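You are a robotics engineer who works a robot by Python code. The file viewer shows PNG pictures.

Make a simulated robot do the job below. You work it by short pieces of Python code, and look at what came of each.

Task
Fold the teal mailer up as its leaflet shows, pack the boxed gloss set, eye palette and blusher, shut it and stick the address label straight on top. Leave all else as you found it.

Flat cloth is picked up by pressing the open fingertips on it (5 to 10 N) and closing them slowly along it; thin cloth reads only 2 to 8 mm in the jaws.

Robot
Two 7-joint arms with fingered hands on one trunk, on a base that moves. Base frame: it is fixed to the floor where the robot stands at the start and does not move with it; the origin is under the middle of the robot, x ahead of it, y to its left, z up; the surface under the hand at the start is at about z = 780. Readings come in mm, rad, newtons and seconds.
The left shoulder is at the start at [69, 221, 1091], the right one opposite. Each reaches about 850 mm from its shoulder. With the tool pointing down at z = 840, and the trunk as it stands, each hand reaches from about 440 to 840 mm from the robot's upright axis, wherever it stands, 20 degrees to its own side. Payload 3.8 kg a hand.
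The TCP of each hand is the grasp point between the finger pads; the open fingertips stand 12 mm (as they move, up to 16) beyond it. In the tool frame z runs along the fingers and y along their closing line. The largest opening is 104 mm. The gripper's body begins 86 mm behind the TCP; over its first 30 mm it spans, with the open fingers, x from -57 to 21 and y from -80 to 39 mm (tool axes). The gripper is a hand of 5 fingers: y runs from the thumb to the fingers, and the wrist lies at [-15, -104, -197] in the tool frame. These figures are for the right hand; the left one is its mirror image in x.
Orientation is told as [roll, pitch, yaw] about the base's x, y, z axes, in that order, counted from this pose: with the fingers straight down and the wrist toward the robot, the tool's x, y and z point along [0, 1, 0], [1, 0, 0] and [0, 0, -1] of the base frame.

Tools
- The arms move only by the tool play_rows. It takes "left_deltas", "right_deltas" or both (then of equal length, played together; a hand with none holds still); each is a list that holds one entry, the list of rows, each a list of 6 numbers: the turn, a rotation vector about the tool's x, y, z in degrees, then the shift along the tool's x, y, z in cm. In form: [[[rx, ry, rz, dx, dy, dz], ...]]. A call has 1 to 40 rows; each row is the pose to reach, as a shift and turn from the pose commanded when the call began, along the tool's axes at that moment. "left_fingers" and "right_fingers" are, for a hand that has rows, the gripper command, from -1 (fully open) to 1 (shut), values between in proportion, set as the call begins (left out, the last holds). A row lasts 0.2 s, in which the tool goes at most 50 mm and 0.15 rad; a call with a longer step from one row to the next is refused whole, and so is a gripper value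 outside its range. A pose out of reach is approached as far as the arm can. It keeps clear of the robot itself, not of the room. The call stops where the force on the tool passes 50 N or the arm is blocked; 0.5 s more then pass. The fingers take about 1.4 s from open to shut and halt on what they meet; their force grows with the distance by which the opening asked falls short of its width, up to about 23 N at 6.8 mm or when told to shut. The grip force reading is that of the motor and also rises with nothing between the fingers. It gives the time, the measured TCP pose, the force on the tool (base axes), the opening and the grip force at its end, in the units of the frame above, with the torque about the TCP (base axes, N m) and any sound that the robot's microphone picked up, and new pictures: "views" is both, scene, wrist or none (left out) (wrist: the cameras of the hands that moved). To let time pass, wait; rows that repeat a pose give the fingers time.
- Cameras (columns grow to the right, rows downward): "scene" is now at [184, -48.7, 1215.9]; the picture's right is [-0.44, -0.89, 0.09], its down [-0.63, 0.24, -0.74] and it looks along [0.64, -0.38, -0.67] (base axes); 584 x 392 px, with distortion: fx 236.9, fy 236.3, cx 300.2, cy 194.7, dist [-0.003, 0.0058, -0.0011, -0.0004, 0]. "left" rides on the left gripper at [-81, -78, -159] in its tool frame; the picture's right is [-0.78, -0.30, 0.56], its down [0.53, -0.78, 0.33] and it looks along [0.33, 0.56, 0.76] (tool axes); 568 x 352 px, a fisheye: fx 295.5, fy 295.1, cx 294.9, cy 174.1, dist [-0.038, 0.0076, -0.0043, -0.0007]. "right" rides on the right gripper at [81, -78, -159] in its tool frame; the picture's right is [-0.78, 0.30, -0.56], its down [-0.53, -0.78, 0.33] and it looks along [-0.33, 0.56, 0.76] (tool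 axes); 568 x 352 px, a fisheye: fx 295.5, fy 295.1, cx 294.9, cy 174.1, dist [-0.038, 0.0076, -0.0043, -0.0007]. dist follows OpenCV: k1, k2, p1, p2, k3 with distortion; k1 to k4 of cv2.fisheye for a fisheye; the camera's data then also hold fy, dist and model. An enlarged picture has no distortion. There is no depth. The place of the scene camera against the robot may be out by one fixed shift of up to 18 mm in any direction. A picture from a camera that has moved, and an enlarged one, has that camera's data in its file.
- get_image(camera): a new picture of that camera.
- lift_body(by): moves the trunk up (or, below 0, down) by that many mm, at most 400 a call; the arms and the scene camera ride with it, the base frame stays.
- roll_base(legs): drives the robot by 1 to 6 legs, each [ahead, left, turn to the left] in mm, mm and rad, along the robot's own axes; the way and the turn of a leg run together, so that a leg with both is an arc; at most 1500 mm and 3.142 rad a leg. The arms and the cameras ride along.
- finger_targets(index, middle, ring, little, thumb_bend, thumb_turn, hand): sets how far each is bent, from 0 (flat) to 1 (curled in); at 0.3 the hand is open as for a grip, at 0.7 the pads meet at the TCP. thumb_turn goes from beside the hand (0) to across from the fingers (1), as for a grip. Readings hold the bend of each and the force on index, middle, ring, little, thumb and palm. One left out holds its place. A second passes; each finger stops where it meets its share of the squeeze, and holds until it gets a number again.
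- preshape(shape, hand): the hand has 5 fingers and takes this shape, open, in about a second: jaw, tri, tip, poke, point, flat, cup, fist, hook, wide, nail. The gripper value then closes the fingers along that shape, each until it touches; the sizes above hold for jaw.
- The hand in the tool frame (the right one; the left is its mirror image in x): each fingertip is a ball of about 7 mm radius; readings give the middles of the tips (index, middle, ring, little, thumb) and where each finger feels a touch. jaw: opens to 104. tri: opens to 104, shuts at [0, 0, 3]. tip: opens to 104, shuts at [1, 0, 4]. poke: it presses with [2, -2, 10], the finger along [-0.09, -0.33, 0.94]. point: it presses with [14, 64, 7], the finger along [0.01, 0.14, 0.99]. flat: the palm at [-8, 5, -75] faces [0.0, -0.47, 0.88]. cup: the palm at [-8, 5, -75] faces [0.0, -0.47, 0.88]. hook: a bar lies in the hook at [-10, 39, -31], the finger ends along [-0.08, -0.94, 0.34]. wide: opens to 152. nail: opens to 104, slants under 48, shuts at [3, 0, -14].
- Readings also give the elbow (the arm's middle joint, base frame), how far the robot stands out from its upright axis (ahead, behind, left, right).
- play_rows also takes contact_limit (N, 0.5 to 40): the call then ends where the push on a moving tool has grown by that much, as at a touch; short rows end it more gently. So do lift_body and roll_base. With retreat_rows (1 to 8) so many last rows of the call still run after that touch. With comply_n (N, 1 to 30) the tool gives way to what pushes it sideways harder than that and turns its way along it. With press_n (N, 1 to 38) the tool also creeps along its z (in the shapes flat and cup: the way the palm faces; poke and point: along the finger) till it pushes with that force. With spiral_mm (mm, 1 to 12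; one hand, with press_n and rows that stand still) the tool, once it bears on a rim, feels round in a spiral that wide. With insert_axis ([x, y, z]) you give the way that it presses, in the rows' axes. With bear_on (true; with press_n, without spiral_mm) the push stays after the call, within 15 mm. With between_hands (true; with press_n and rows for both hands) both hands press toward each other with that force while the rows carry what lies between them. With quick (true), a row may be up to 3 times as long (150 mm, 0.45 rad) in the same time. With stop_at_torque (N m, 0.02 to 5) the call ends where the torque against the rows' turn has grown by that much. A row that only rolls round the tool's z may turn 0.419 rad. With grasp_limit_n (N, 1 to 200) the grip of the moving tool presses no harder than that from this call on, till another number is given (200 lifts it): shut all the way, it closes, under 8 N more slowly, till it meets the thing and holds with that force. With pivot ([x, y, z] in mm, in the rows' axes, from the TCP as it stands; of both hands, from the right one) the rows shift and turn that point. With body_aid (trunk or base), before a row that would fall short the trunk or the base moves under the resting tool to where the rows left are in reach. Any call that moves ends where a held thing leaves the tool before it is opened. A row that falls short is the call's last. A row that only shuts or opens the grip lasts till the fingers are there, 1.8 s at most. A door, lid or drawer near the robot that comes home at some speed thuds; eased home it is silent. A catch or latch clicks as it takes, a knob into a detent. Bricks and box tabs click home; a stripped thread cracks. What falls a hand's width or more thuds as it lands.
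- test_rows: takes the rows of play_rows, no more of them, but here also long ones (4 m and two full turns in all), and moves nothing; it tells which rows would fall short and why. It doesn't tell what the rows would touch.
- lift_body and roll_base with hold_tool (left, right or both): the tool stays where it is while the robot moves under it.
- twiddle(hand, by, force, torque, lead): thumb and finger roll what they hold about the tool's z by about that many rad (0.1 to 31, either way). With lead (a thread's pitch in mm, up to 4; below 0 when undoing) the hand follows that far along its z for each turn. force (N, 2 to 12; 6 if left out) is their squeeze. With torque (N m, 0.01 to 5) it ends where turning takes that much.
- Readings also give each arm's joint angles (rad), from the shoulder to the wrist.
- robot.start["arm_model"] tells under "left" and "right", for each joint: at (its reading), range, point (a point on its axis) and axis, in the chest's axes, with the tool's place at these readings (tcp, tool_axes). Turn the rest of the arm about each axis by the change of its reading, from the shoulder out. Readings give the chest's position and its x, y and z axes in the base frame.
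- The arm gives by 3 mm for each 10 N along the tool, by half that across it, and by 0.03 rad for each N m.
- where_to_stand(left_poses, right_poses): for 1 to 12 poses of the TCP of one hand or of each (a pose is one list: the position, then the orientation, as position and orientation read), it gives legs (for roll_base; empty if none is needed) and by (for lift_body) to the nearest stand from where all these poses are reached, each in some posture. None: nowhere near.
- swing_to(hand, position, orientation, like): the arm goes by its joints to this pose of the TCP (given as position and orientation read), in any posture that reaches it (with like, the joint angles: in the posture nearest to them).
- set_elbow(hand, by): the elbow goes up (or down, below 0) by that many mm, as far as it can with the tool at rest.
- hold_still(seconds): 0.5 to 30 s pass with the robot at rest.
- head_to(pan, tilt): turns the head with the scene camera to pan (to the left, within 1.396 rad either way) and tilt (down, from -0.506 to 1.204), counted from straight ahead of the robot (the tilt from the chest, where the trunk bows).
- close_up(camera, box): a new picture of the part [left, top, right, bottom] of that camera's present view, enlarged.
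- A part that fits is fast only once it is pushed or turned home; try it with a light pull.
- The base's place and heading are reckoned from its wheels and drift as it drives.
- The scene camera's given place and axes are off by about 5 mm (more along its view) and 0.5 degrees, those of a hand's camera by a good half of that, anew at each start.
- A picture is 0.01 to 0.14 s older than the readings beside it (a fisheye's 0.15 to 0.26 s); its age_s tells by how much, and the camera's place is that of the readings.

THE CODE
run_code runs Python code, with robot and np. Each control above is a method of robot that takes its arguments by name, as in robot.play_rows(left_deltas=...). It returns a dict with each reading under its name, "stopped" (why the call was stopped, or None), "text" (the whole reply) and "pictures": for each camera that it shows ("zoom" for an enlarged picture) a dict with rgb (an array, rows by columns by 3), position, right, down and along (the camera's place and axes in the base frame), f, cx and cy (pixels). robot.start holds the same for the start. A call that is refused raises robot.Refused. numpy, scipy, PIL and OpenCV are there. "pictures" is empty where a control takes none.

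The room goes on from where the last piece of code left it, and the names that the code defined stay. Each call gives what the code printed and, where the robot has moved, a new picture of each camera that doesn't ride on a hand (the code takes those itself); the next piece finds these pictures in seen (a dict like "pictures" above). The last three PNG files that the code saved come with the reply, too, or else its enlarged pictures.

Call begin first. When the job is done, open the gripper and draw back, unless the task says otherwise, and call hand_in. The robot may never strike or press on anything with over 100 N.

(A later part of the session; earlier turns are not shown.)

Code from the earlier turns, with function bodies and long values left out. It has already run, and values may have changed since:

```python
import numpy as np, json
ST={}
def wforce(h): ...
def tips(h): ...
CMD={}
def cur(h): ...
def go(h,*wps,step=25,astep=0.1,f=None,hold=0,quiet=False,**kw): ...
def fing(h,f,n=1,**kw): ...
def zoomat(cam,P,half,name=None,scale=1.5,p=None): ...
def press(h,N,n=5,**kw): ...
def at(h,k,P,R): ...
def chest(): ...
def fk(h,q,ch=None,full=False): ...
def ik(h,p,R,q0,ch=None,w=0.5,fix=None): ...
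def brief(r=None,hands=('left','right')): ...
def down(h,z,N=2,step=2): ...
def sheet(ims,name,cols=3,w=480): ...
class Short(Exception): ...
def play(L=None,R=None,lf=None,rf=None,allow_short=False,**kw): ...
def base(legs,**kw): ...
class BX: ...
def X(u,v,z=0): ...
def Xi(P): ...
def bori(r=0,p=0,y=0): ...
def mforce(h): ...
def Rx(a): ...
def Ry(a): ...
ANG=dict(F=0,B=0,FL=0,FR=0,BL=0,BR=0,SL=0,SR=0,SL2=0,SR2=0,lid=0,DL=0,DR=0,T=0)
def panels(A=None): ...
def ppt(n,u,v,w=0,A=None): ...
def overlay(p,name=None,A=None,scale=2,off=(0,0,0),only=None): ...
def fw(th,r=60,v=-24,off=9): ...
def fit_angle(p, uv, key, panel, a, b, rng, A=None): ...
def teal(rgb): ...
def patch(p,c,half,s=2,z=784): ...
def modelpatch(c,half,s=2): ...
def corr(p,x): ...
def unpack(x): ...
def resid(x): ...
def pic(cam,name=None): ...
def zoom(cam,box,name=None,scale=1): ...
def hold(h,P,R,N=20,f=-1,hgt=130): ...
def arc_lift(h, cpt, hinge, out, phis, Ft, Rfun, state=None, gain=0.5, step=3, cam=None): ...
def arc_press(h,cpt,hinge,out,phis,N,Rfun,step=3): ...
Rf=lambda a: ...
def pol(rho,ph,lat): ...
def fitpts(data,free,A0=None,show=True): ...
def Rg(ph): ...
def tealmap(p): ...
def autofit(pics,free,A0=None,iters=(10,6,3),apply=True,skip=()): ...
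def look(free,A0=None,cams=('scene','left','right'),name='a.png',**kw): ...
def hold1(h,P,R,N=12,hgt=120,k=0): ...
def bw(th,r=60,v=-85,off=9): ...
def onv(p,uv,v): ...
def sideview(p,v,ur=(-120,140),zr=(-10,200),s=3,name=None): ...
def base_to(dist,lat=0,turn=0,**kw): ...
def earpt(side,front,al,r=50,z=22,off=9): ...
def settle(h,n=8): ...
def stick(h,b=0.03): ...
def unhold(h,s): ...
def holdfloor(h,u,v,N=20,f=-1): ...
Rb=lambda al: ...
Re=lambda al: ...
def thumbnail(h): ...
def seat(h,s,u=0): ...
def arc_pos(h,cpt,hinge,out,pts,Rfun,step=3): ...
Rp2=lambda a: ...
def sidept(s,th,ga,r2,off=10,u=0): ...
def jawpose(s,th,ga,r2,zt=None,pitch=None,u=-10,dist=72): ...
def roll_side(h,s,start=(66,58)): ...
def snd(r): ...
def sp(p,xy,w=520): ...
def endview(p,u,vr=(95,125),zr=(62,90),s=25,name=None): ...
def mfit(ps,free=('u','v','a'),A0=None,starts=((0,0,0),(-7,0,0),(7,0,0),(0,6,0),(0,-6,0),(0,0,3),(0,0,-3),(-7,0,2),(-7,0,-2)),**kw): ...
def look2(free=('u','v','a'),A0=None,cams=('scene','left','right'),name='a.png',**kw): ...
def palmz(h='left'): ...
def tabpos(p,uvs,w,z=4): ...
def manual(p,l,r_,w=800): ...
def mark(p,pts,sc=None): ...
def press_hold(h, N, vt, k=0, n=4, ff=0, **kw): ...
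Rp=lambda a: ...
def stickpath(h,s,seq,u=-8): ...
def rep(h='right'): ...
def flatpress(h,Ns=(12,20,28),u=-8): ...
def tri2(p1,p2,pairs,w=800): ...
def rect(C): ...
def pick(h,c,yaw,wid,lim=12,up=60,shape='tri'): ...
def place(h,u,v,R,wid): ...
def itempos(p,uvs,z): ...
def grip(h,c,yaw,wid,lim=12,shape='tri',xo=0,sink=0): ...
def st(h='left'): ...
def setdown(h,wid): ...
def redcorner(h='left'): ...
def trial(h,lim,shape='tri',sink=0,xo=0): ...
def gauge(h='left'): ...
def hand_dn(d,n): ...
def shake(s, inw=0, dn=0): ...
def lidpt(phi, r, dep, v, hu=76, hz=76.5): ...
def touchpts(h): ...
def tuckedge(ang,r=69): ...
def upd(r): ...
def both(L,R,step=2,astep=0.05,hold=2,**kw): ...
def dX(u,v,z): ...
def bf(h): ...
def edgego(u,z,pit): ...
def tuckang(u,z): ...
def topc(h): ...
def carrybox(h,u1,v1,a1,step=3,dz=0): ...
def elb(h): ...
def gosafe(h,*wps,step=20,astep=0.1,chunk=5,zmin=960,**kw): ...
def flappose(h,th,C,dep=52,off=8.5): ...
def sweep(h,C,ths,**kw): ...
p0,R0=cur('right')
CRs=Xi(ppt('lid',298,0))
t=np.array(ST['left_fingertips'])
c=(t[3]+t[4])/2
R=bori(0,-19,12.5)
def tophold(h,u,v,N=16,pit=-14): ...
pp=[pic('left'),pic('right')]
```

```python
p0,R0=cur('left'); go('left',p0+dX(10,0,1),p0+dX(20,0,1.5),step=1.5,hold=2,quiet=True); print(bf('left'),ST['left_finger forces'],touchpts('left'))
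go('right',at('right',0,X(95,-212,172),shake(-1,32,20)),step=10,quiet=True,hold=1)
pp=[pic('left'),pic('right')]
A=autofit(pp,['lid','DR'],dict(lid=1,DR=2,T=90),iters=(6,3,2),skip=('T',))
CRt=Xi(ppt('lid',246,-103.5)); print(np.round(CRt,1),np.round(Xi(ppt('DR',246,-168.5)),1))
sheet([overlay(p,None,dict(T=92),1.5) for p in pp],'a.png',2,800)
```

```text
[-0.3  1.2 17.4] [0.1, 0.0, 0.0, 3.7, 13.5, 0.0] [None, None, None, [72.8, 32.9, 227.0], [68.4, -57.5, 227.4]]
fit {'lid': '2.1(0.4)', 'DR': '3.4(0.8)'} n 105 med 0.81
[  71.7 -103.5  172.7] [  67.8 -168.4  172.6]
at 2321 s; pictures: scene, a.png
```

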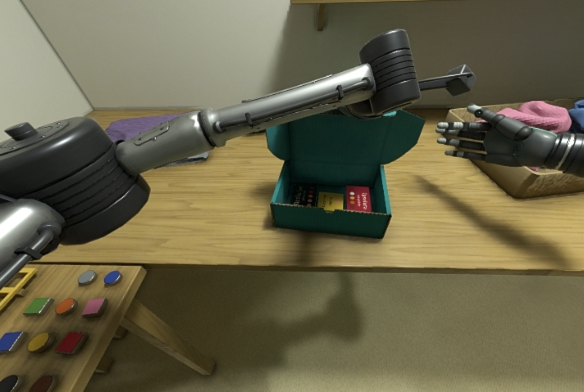

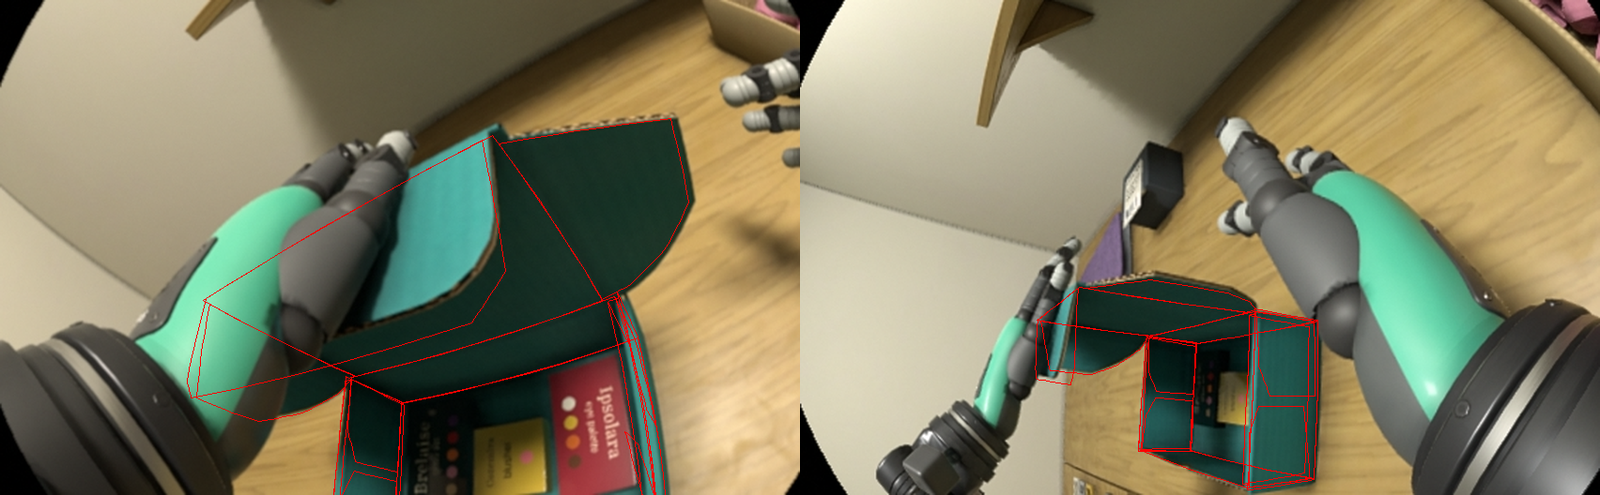

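```python
CRt=np.array([73.5,-104,172.])
go('right',flappose('right',-15,CRt),step=5,quiet=True,contact_limit=3)
sweep('right',CRt,[3,18,32,45,58]); print(touchpts('left'))
sweep('right',CRt,[70,82,92],dep=50)
print(np.round(Xi(tips('right')[0]),1))
pp=[pic('left'),pic('right')]
sheet([overlay(p,None,dict(T=84,lid=1,DR=90),1.5) for p in pp],'a.png',2,800)
```

```text
3 [-0.1  0.3  0. ] [0.0, 0.0] [111.1, -171.3, 168.6] hold [-0.5 -0.1 17.1]
18 [0.8 0.6 0.9] [1.4, 0.0] [55.8, -168.7, 173.4] hold [-1.9 -0.3 15.7]
32 [ 1.9 -0.5 -0.7] [1.9, 0.1] [41.5, -162.5, 176.4] hold [-2.4 -0.2 16.9]
45 [ 0.7 -1.5 -0.7] [1.5, 0.1] [35.1, -141.5, 173.3] hold [-2.4 -0.3 16.4]
58 [ 2.3 -1.2  1. ] [2.2, 0.1] [27.2, -133.5, 171.2] hold [-1.8  0.2 17. ]
[None, None, None, [65.1, 29.5, 226.7], [60.0, -52.6, 229.0]]
70 [ 0.6 -1.4  1.6] [2.0, 0.0] [34.3, -130.7, 168.8] hold [-1.4  1.7 14.7]
82 [ 1.9 -1.4 -1.8] [2.4, 0.0] [26.4, -118.5, 172.7] hold [-0.8  2.7 14.7]
92 [ 0.7 -1.7  0. ] [2.2, 0.1] [23.4, -107.2, 172.4] hold [-1.5 -0.3 14.3]
[  24.2 -112.   171.6]
at 2340 s; pictures: scene, a.png
```

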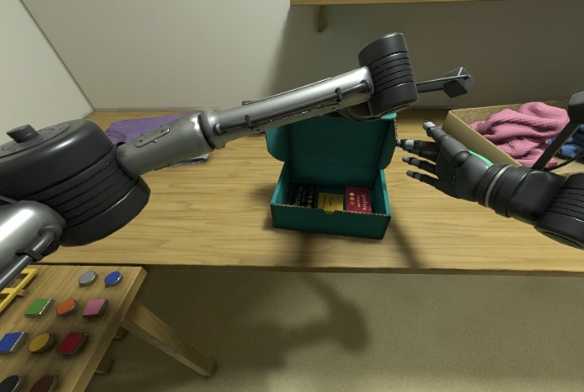

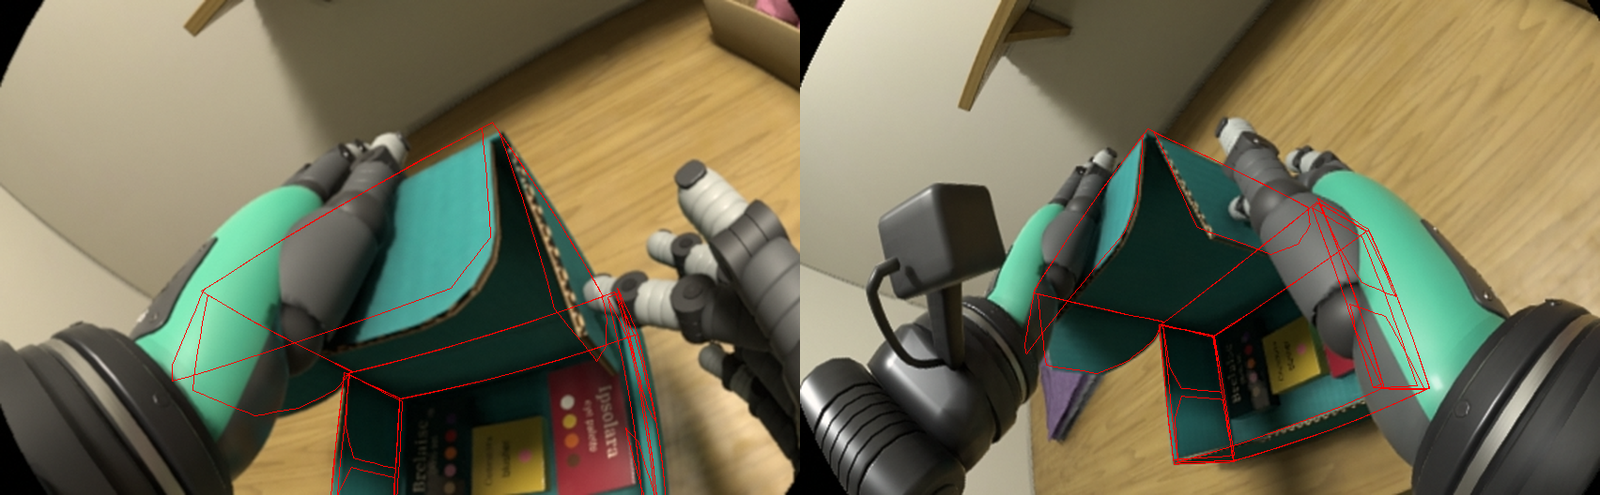

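```python
sweep('right',CRt,[97],dep=50)
sweep('right',CRt,[78,58],dep=52)
go('right',at('right',0,X(30,-205,180),shake(-1,25,20)),step=8,quiet=True)
p0,R0=cur('left'); go('left',p0+dX(0,0,25),step=2,quiet=True); go('left',p0+dX(-5,0,80),step=6,quiet=True)
t=np.array(ST['left_fingertips']); c=(t[3]+t[4])/2
gosafe('left',(X(0,150,310)-bori(0,-22,-10)@c,bori(0,-22,-10)),(X(-10,225,270)-shake(1,25,10)@c,shake(1,25,10)))
upd(robot.finger_targets(index=0.3,hand='left')); settle('left'); print(ST['left_fingertips'][0],ST['right_fingertips'][0])
gosafe('left',at('left',0,X(30,205,180),shake(1,25,20)))
pp=[zoomat('scene',X(20,0,120),110),pic('left'),pic('right')]
A=autofit(pp,['v','a','lid','T','DL','DR'],dict(lid=2,T=67,DL=60,DR=60),iters=(5,3,2))
sheet([overlay(p,None,None,1.5) for p in pp],'a.png',2,800)
```

```text
97 [ 0.6 -1.9 -0.7] [2.1, 0.0] [22.4, -102.3, 171.5] hold [-1.   1.7 14.8]
78 [ 0.2 -1.2  0.8] [1.0, 0.1] [15.1, -114.2, 168.3] hold [-0.9  2.8 14.2]
58 [-0.3  1.3 -0.1] [0.0, 0.0] [32.6, -134.0, 172.7] hold [-1.5 -0.5 14.7]
left elbow [-493.  671. 1043.] [0.997, 1.428, -0.705, 1.988, 2.595, -0.466, 0.614]
[-6.5, 57.0, 2.9] [-3.8, 56.8, 2.6]
left elbow [-460.  654. 1009.] [1.051, 1.274, -0.883, 1.733, 2.543, -0.595, 0.599]
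fit {'v': '121.5(0.4)', 'a': '-9.7(0.2)', 'lid': '1.9(0.2)', 'T': '-118.4(0.7)', 'DL': '58.6(1.4)', 'DR': '62.5(1.2)'} n 313 med 0.61
at 2368 s; pictures: scene, a.png
```

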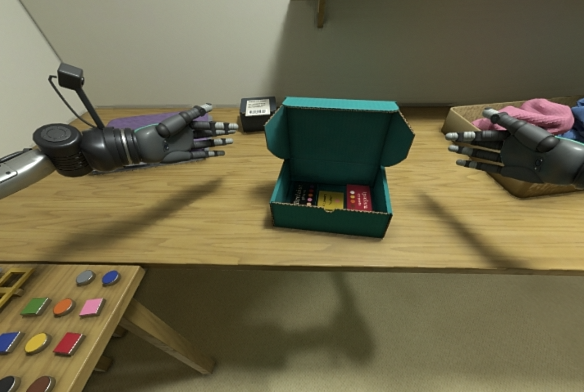

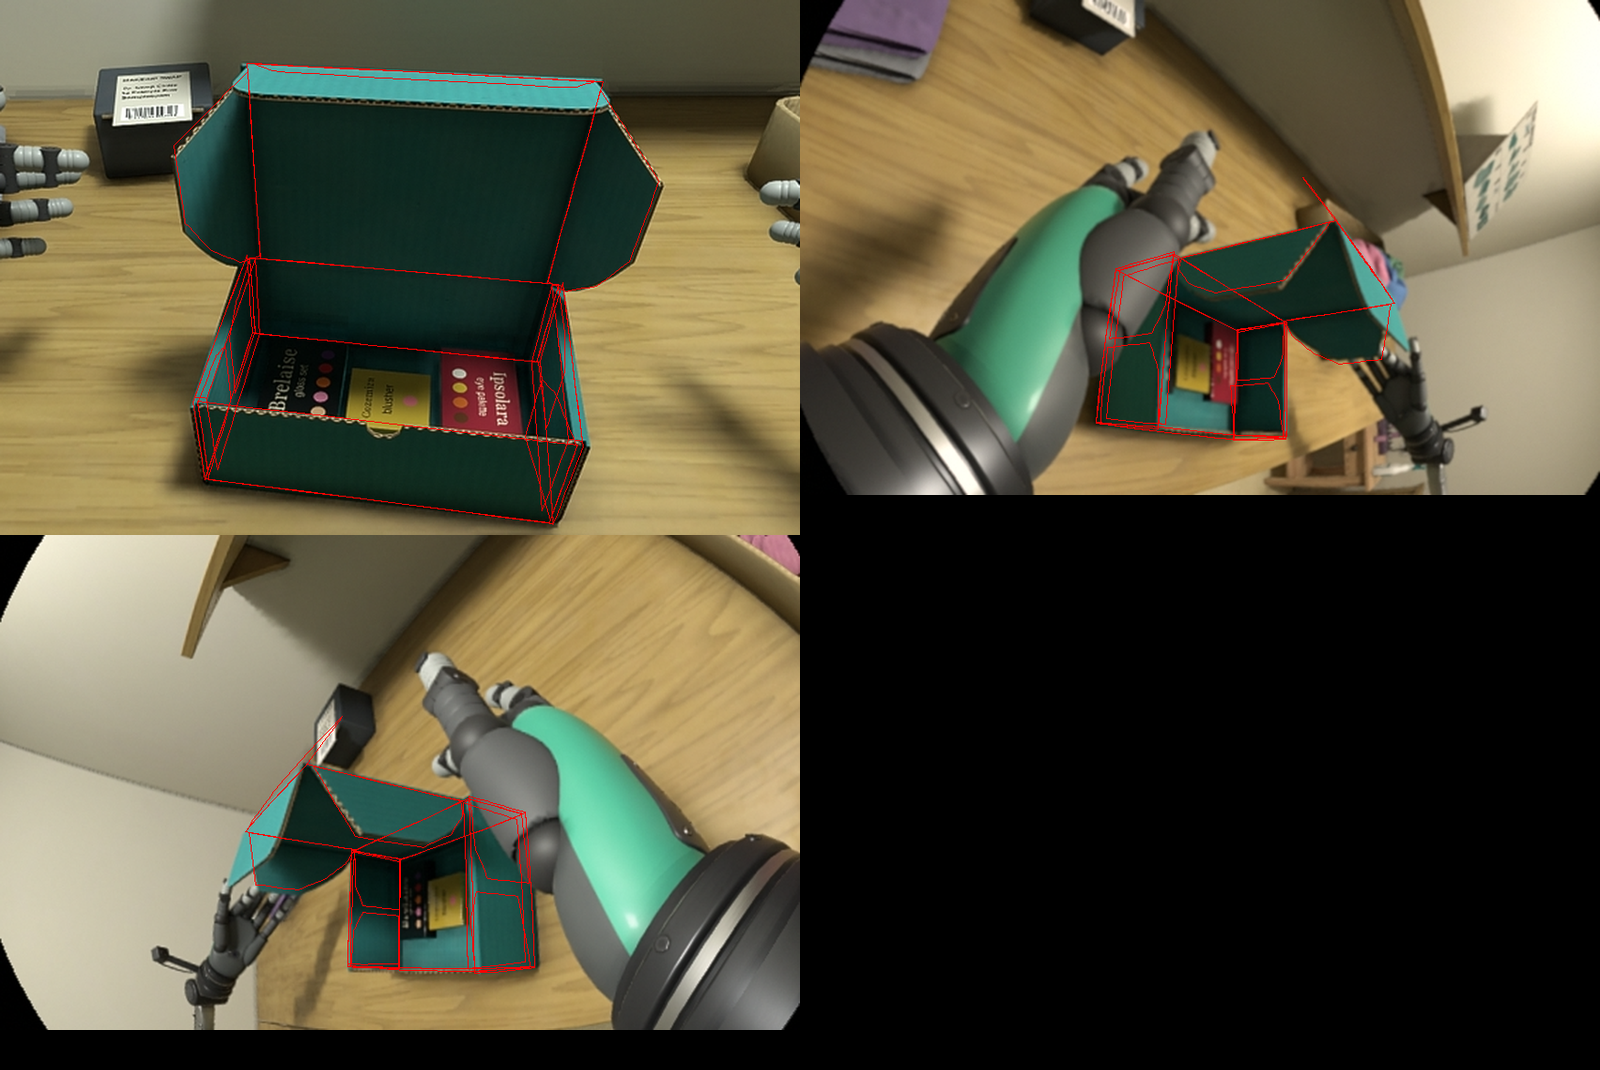

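```python
ANG['T']=79
A=autofit(pp,['u','v','a','lid','DL','DR'],iters=(3,2,2),skip=('T',))
sheet([overlay(p,None,None,1.5) for p in pp],'b.png',2,800)
def flap2(s,phi,th,r=106,dep=38,off=8.0,inw=8):
    a=np.radians(th); h='left' if s>0 else 'right'
    P=lidpt(phi,r,dep*np.sin(a)-off*np.cos(a),s*(103.5+dep*np.cos(a)+off*np.sin(a)),hu=75.5,hz=77.5)
    return (X(*P)-shake(s,inw,20)@TIPI[h],shake(s,inw,20))
TIPI={h:np.array(ST[h+'_fingertips'][0]) for h in ('left','right')}
ph0=ANG['lid']+0.3
both(flap2(1,ph0,60,off=30),flap2(-1,ph0,60,off=30),step=8,hold=1)
for th in (60,72,84,95):
    both(flap2(1,ph0,th),flap2(-1,ph0,th),step=2,hold=2); print(th,bf('left'),bf('right'),ST['left_finger forces'][0],ST['right_finger forces'][0],touchpts('left')[0],touchpts('right')[0])
pp=[zoomat('scene',X(20,0,130),90),pic('left'),pic('right')]
sheet([overlay(p,None,dict(DL=92,DR=92),1.5) for p in pp],'a.png',2,800)
```

```text
fit {'u': '-68.1(0.3)', 'v': '121.7(0.4)', 'a': '-9.7(0.2)', 'lid': '2.0(0.3)', 'DL': '58.8(1.5)', 'DR': '62.2(1.2)'} n 269 med 0.55
60 [-0.3  0.2  0.2] [ 0.2 -0.7  0.1] 0.0 0.4 None [38.2, -125.4, 180.7]
72 [ 0.3  0.8 -0.2] [-0.2 -0.8  0.2] 0.5 0.9 [37.9, 117.5, 179.4] [35.6, -117.5, 180.1]
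84 [0.3 1.5 0.3] [ 0.1 -1.6 -0. ] 1.5 1.7 [35.4, 113.4, 175.1] [32.7, -111.7, 182.3]
95 [-0.1  2.3  0.3] [ 0.2 -1.9 -0.1] 1.4 1.9 [39.8, 108.2, 182.2] [34.5, -106.3, 181.9]
at 2380 s; pictures: scene, b.png, a.png
```

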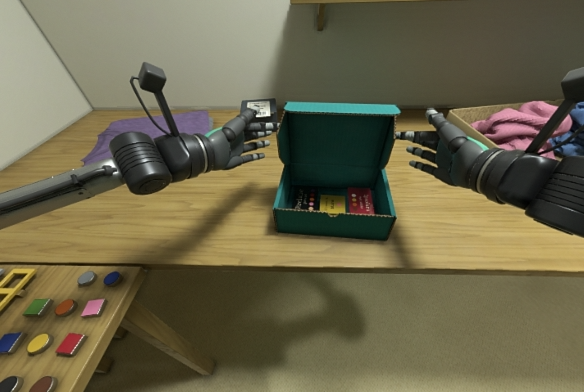

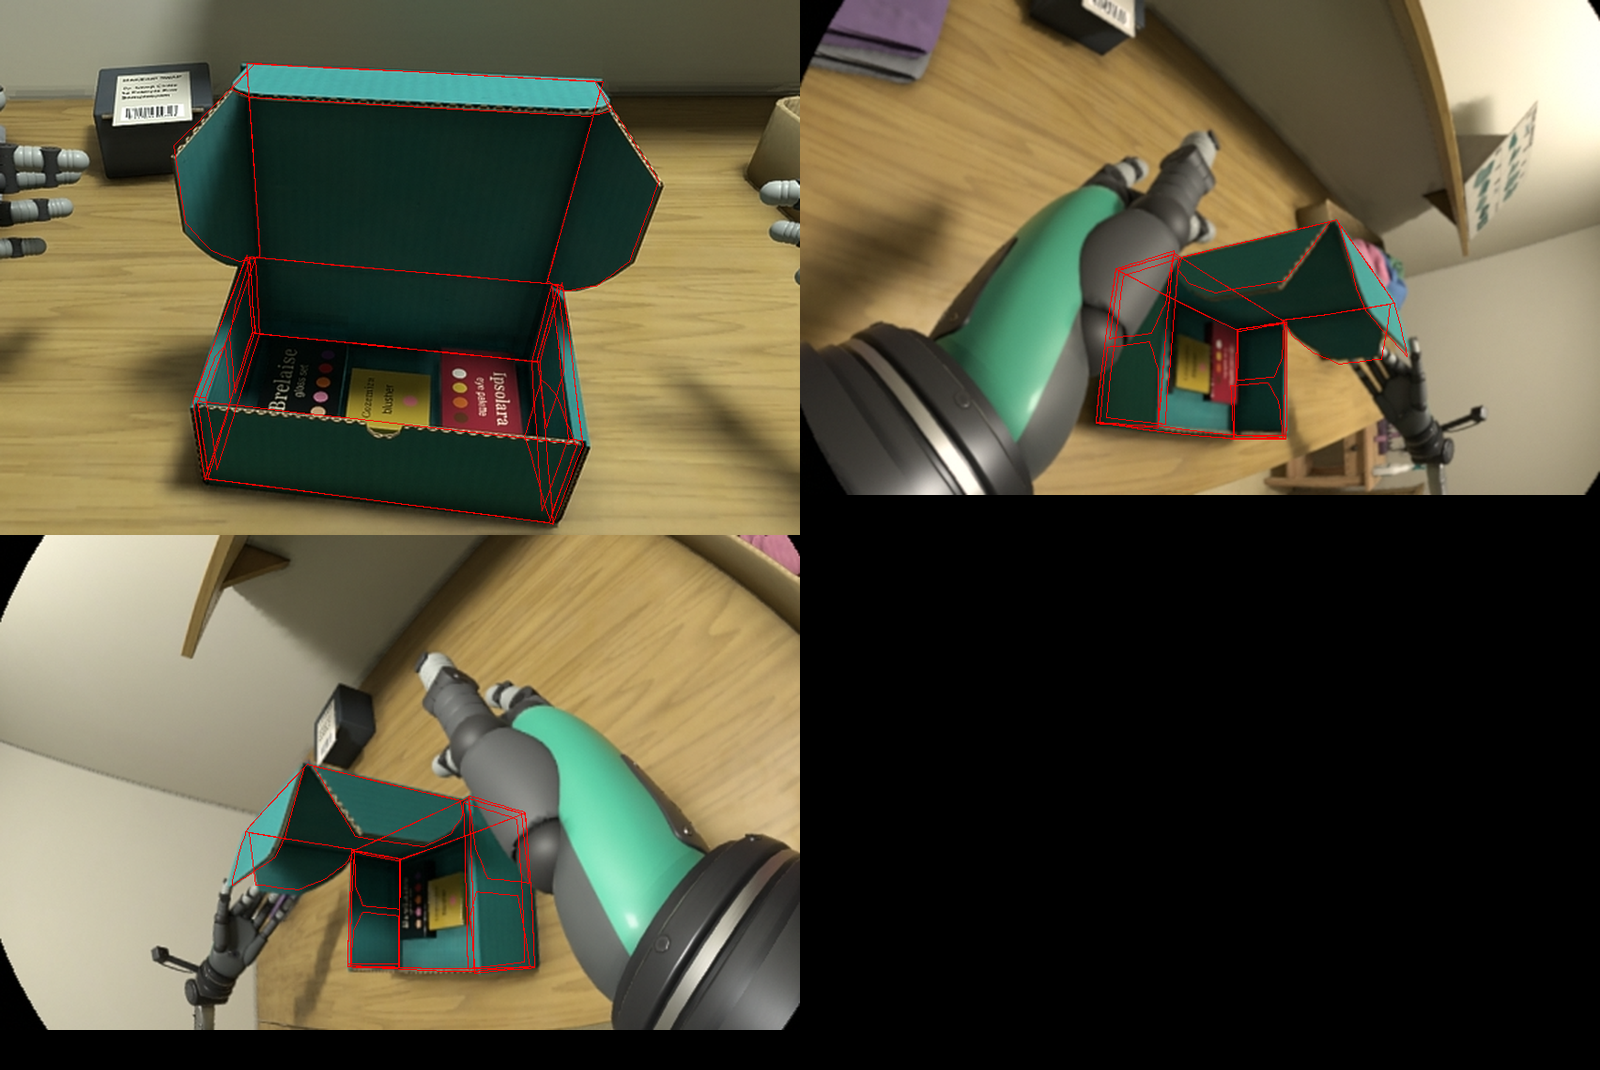

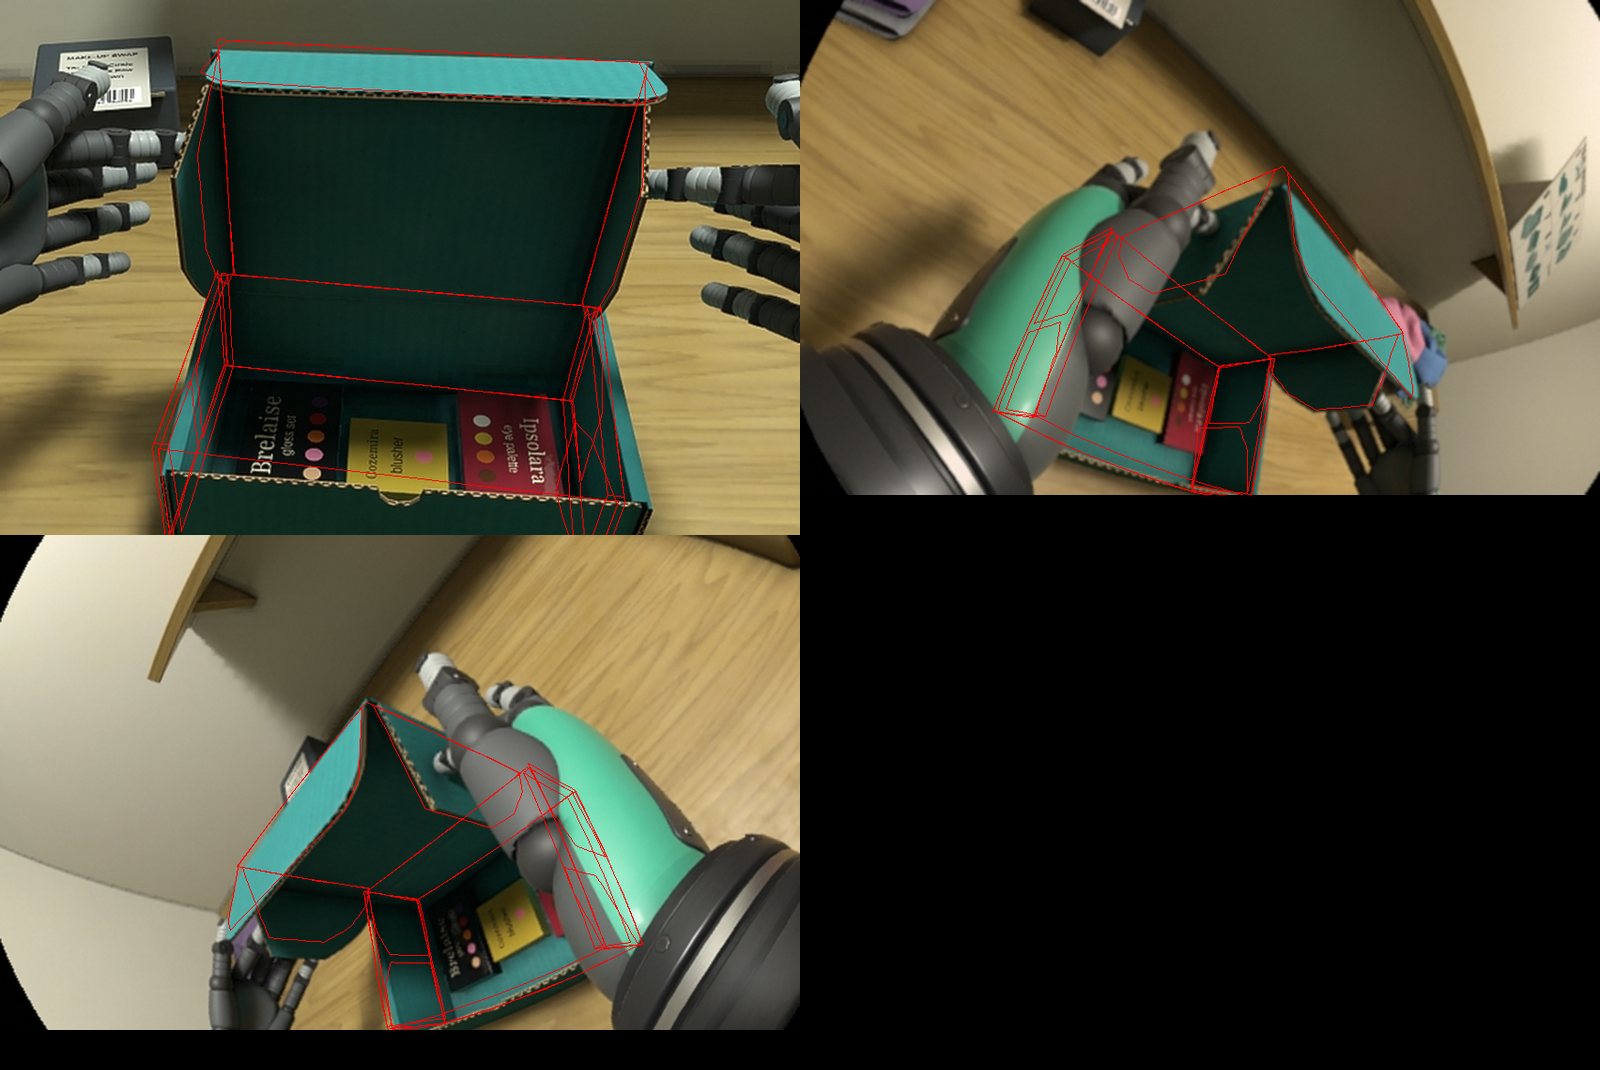

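```python
manual(pp[0],(164,473),(650,506)); BX.u+=1.5
A=autofit(pp,['u','v','a','lid','DL','DR'],dict(DL=82,DR=87,lid=1),iters=(4,3,2),skip=('T',))
def inlid(h,phi=None):
    phi=ANG['lid']+ANG['B']-90 if phi is None else phi; a=np.radians(phi); t=Xi(tips(h)[0])-[75.5,0,77.5]
    return np.round([-t[0]*np.sin(a)+t[2]*np.cos(a),-t[0]*np.cos(a)-t[2]*np.sin(a),t[1]],1)
print(inlid('left'),inlid('right'),ST['left_fingertips'][0],ST['right_fingertips'][0])
sheet([overlay(p,None,None,1.5) for p in pp],'b.png',2,800)
```

```text
manual -76.7 117.0 -5.9 len 230.9
fit {'u': '-70.4(0.7)', 'v': '116.4(0.3)', 'a': '-5.1(0.3)', 'lid': '3.5(0.3)', 'DL': '80.7(0.9)', 'DR': '95.2(1.0)'} n 162 med 0.55
[107.1  17.1 115.3] [ 107.1   40.4 -107.9] [-11.4, 64.3, 0.5] [-2.6, 59.4, 2.5]
at 2380 s; pictures: b.png
```

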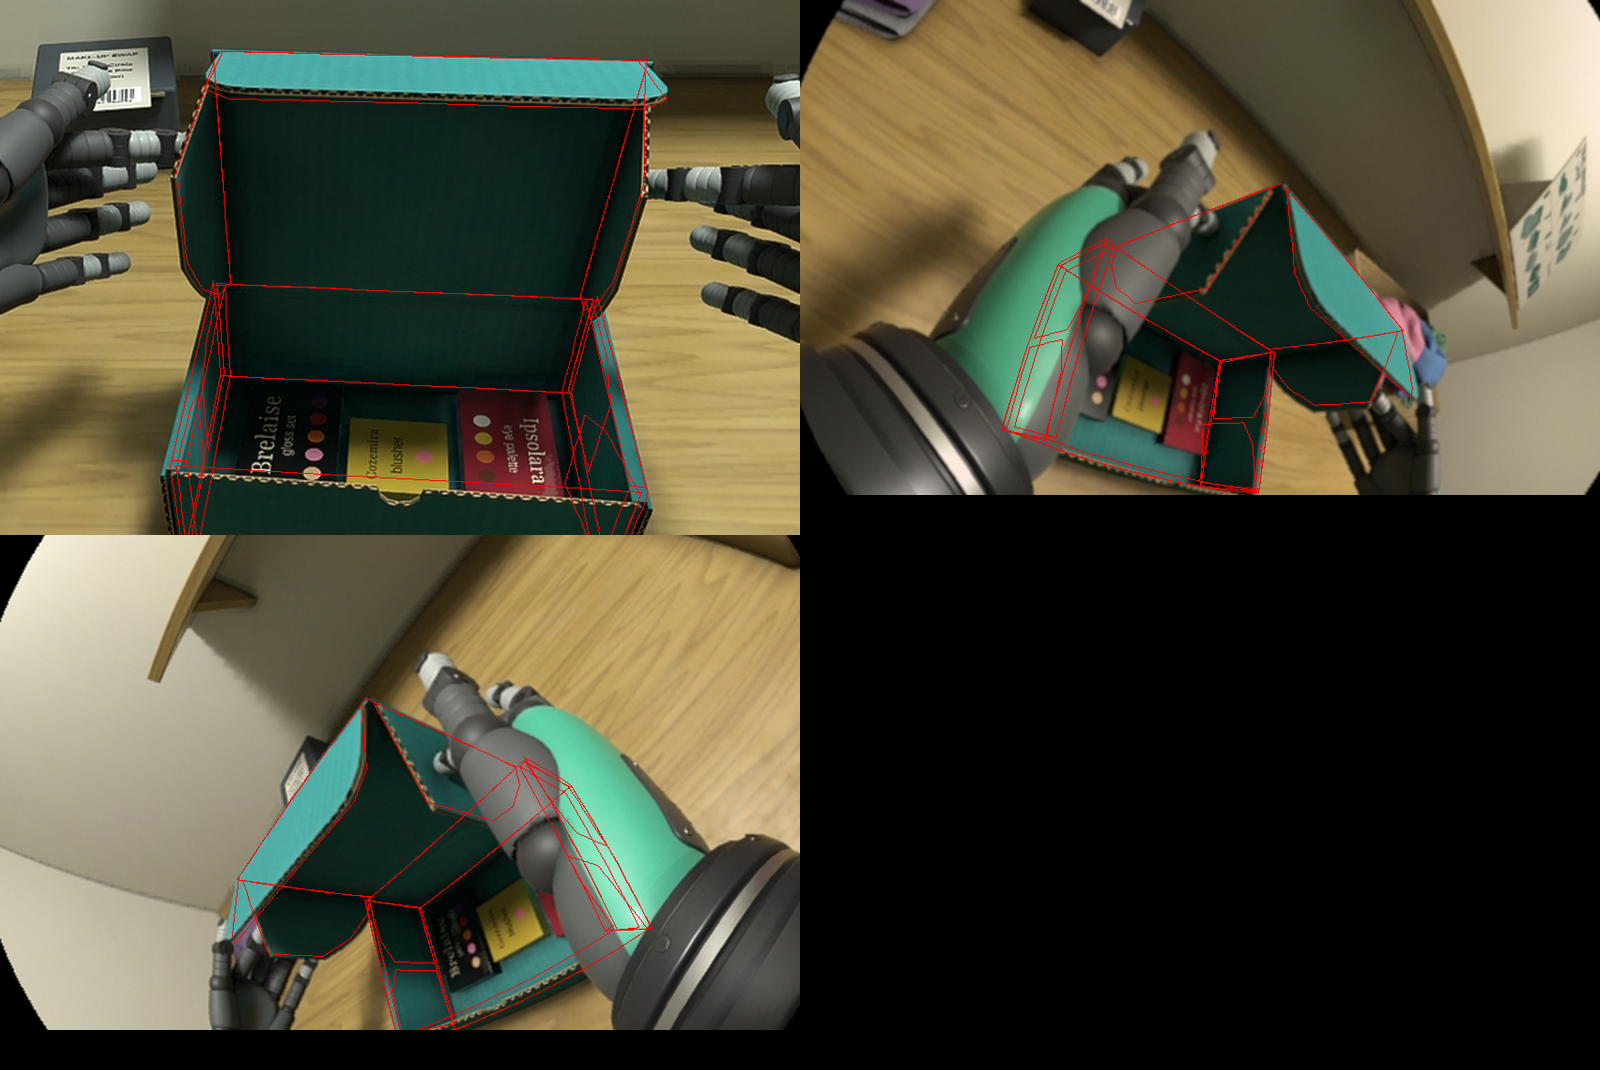

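```python
print(ST['left_touch'],ST['right_touch'],ST['left_bend'],ST['right_bend'],ST['left_finger forces'],ST['right_finger forces'])
def hs(t=2):
    upd(robot.hold_still(seconds=t)); return bf('left'),bf('right')
print(hs())
both(cur('left')[0]+[0,0,-8],cur('right')[0]+[0,0,-8],step=1,hold=0); print(hs(),ST['left_finger forces'][0],ST['right_finger forces'][0],ST['left_fingertips'][0],ST['right_fingertips'][0],inlid('left'),inlid('right'))
both(cur('left')[0]+[0,0,-6],cur('right')[0]+[0,0,-6],step=1,hold=0); print(hs(),ST['left_finger forces'][0],ST['right_finger forces'][0],ST['left_fingertips'][0],ST['right_fingertips'][0],inlid('left'),inlid('right'))
z=[zoomat('left',tips('left')[0],50),zoomat('right',tips('right')[0],50),zoomat('scene',tips('left')[0],25),zoomat('scene',tips('right')[0],25)]
sheet(z,'a.png',2,700)
```

```text
[[-10.0, 62.0, 5.2], None, None, None, None] [[-2.7, 57.1, 6.5], None, None, None, None] [0.25, 0.0, 0.0, 0.01, 0.73, 0.06] [0.3, 0.0, 0.0, 0.0, 0.34, 0.06] [1.4, 0.0, 0.0, 0.0, 0.1, 0.0] [1.9, 0.0, 0.1, 0.0, 0.0, 0.0]
(array([0.6, 2.8, 0.2]), array([-0.3, -2.1,  0.4]))
(array([-0.2,  3. ,  1.6]), array([-0.1, -1.2,  0.7])) 3.2 1.3 [-10.6, 57.9, 2.7] [-3.1, 57.6, 1.9] [102.6  22.9 113.3] [ 100.5   44.7 -107.6]
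(array([0.5, 2.9, 1.8]), array([-0.6, -1.9,  0.9])) 3.1 1.8 [-10.6, 57.9, 2.7] [-3.0, 57.1, 2.5] [ 95.9  23.6 113. ] [  93.9   44.1 -105.9]
at 2389 s; pictures: scene, a.png
```

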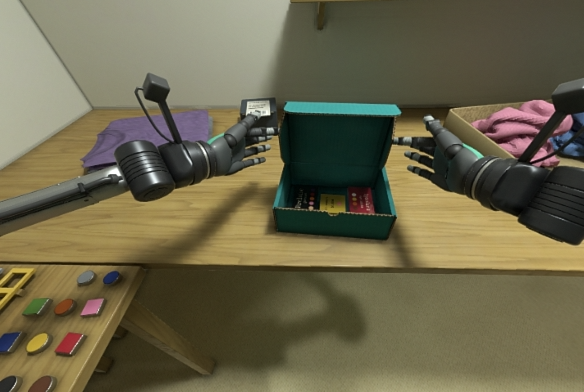

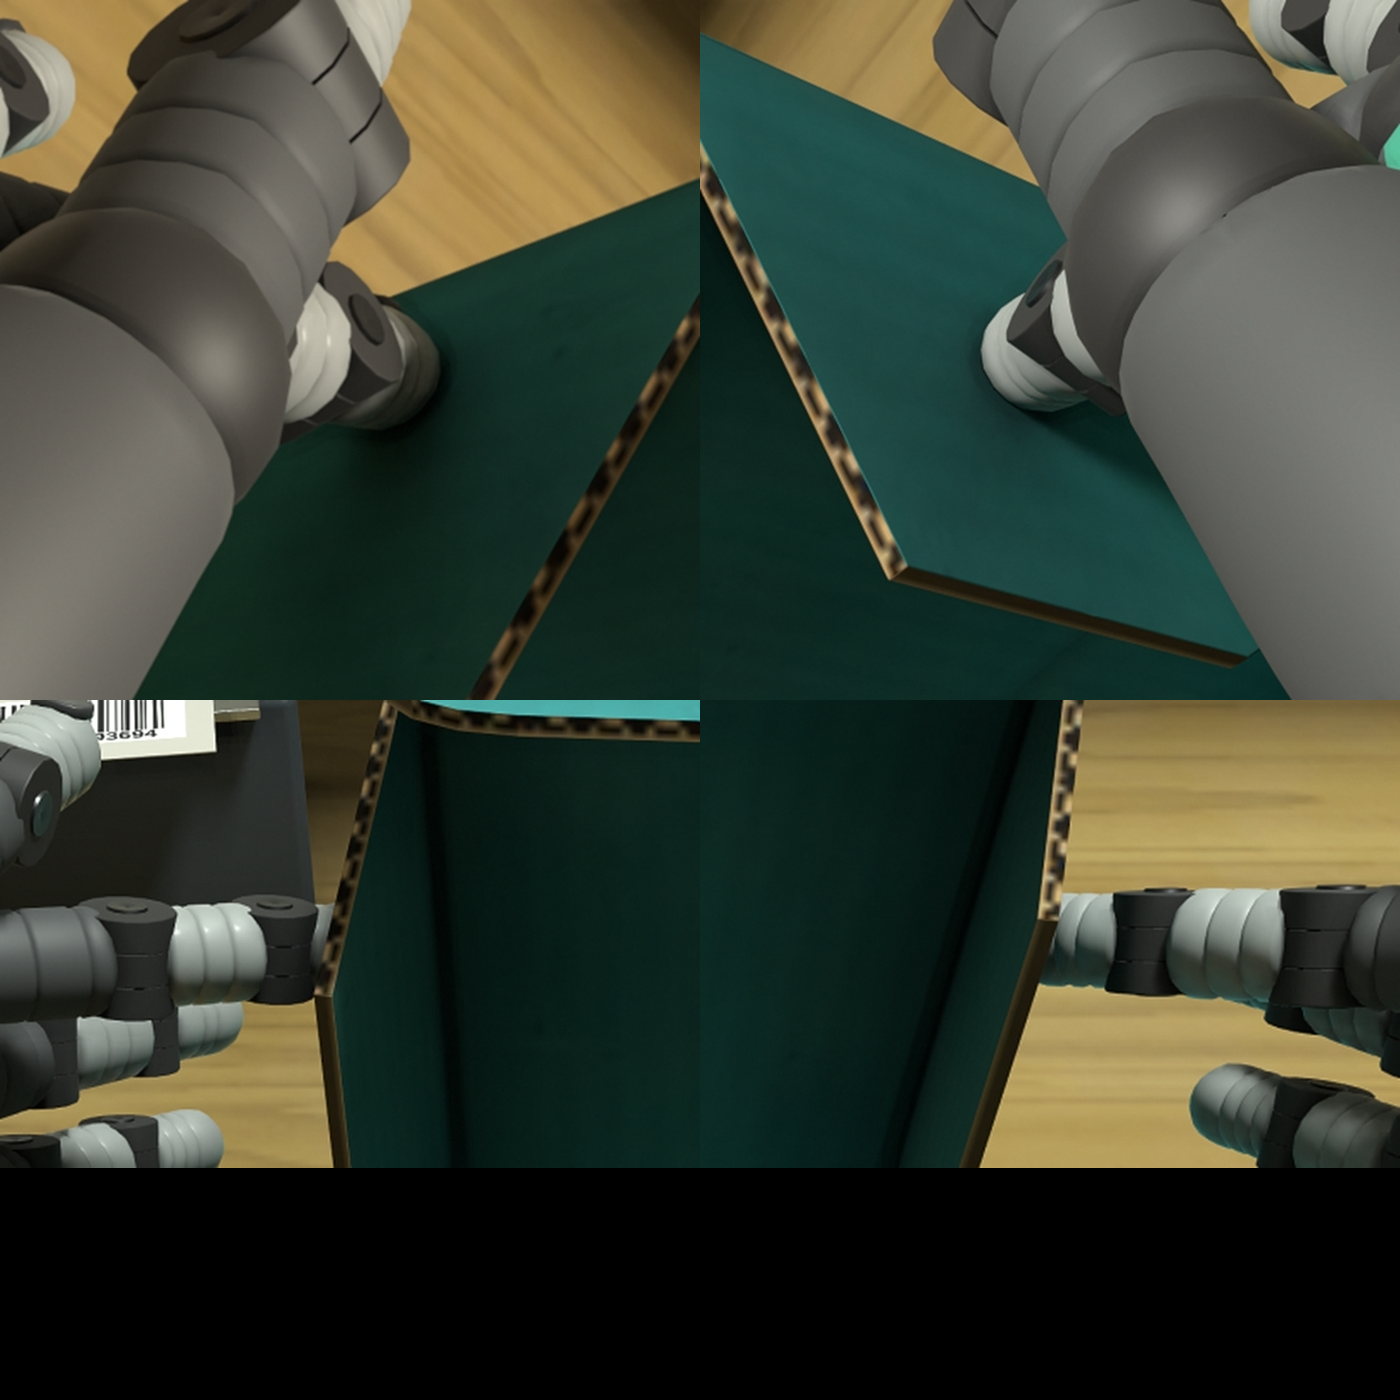

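```python
both(cur('left')[0]+dX(3,12,0),cur('right')[0]+dX(8,-20,0),step=1.5,hold=1)
both(cur('left')[0]+dX(0,35,12),cur('right')[0]+dX(0,-35,12),step=6,hold=2)
pp=[zoomat('scene',X(20,0,120),110),pic('left'),pic('right')]
A=autofit(pp,['u','v','a','lid','DL','DR'],dict(DL=62,DR=65,lid=2),iters=(6,3,2),skip=('T',))
sheet([overlay(p,None,None,1.5) for p in pp],'a.png',2,800)
print(ST['left_fingertips'][0],ST['right_fingertips'][0])
```

```text
fit {'u': '-69.5(0.3)', 'v': '116.6(0.4)', 'a': '-6.2(0.3)', 'lid': '3.6(0.3)', 'DL': '62.5(1.2)', 'DR': '75.3(1.0)'} n 188 med 0.53
[-9.3, 55.3, 3.8] [-3.5, 57.1, 2.4]
at 2395 s; pictures: scene, a.png
```

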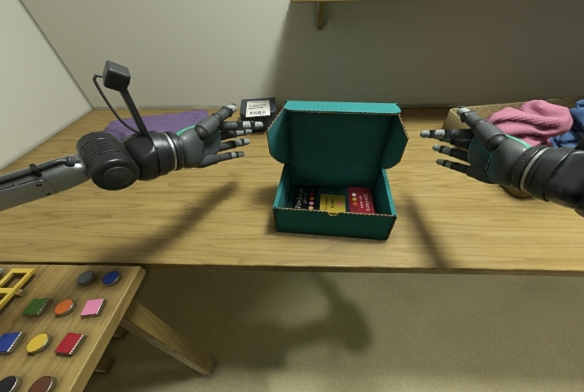

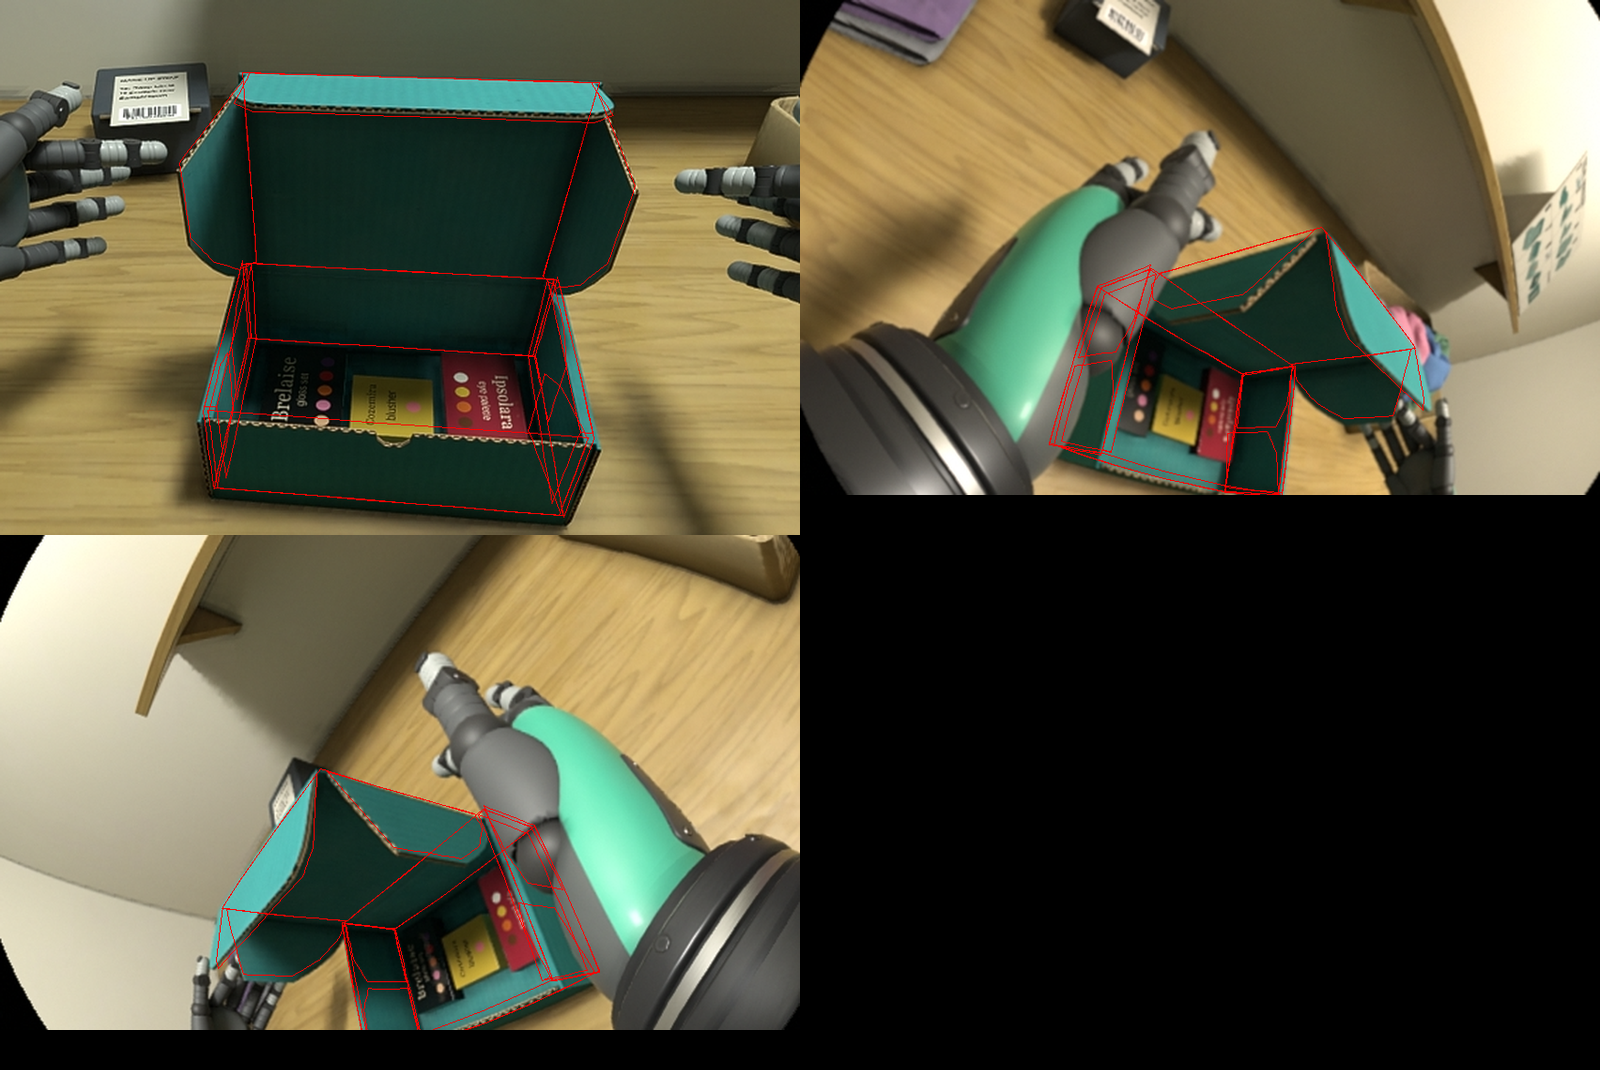

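```python
BX.u-=3.5
A=autofit(pp,['lid','DL','DR'],iters=(4,2),skip=('T',))
TIPI={'left':np.array([-10.2,58.,2.7]),'right':np.array([-3.2,57.3,2.3])}
ph0=ANG['lid']+0.3; kw=dict(r=108,dep=27,off=7)
both(flap2(1,ph0,62,r=108,dep=27,off=22),flap2(-1,ph0,72,r=108,dep=27,off=22),step=5,hold=1)
for tl,tr in ((62,74),(74,82),(85,90),(95,99)):
    both(flap2(1,ph0,tl,**kw),flap2(-1,ph0,tr,**kw),step=1.5,hold=3); print(tl,bf('left'),bf('right'),ST['left_finger forces'][0],ST['right_finger forces'][0],inlid('left'),inlid('right'))
pp=[zoomat('scene',X(20,0,120),100),pic('left'),pic('right')]
A=autofit(pp,['v','a','lid','DL','DR'],dict(DL=88,DR=92),iters=(4,3,2),skip=('T',))
sheet([overlay(p,None,None,1.5) for p in pp],'a.png',2,800)
print(inlid('left'),inlid('right'))
```

```text
fit {'lid': '2.6(0.2)', 'DL': '62.6(1.0)', 'DR': '76.3(0.9)'} n 181 med 0.66
62 [-0.1  0.8  0.5] [ 0.2 -0.4 -0.5] 0.9 0.3 [106.1  20.2 120.7] [ 107.6   24.1 -117.9]
74 [0.3 1.6 0.2] [-0.5 -1.   0.1] 1.6 1.0 [107.4  23.  119.1] [ 106.1   26.  -115.3]
85 [0.4 3.  0.7] [-0.5 -1.5  0.4] 2.5 1.5 [105.5  24.6 115. ] [ 106.7   27.1 -111.8]
95 [0.3 3.2 0.3] [-0.  -2.2  0.2] 3.3 2.3 [105.5  26.5 112.1] [ 105.9   29.3 -109. ]
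fit {'v': '116.7(0.4)', 'a': '-6.0(0.3)', 'lid': '3.5(0.2)', 'DL': '92.8(0.8)', 'DR': '95.9(0.8)'} n 152 med 0.62
[105.9  24.3 111.7] [ 106.4   28.1 -109.4]
at 2404 s; pictures: scene, a.png
```

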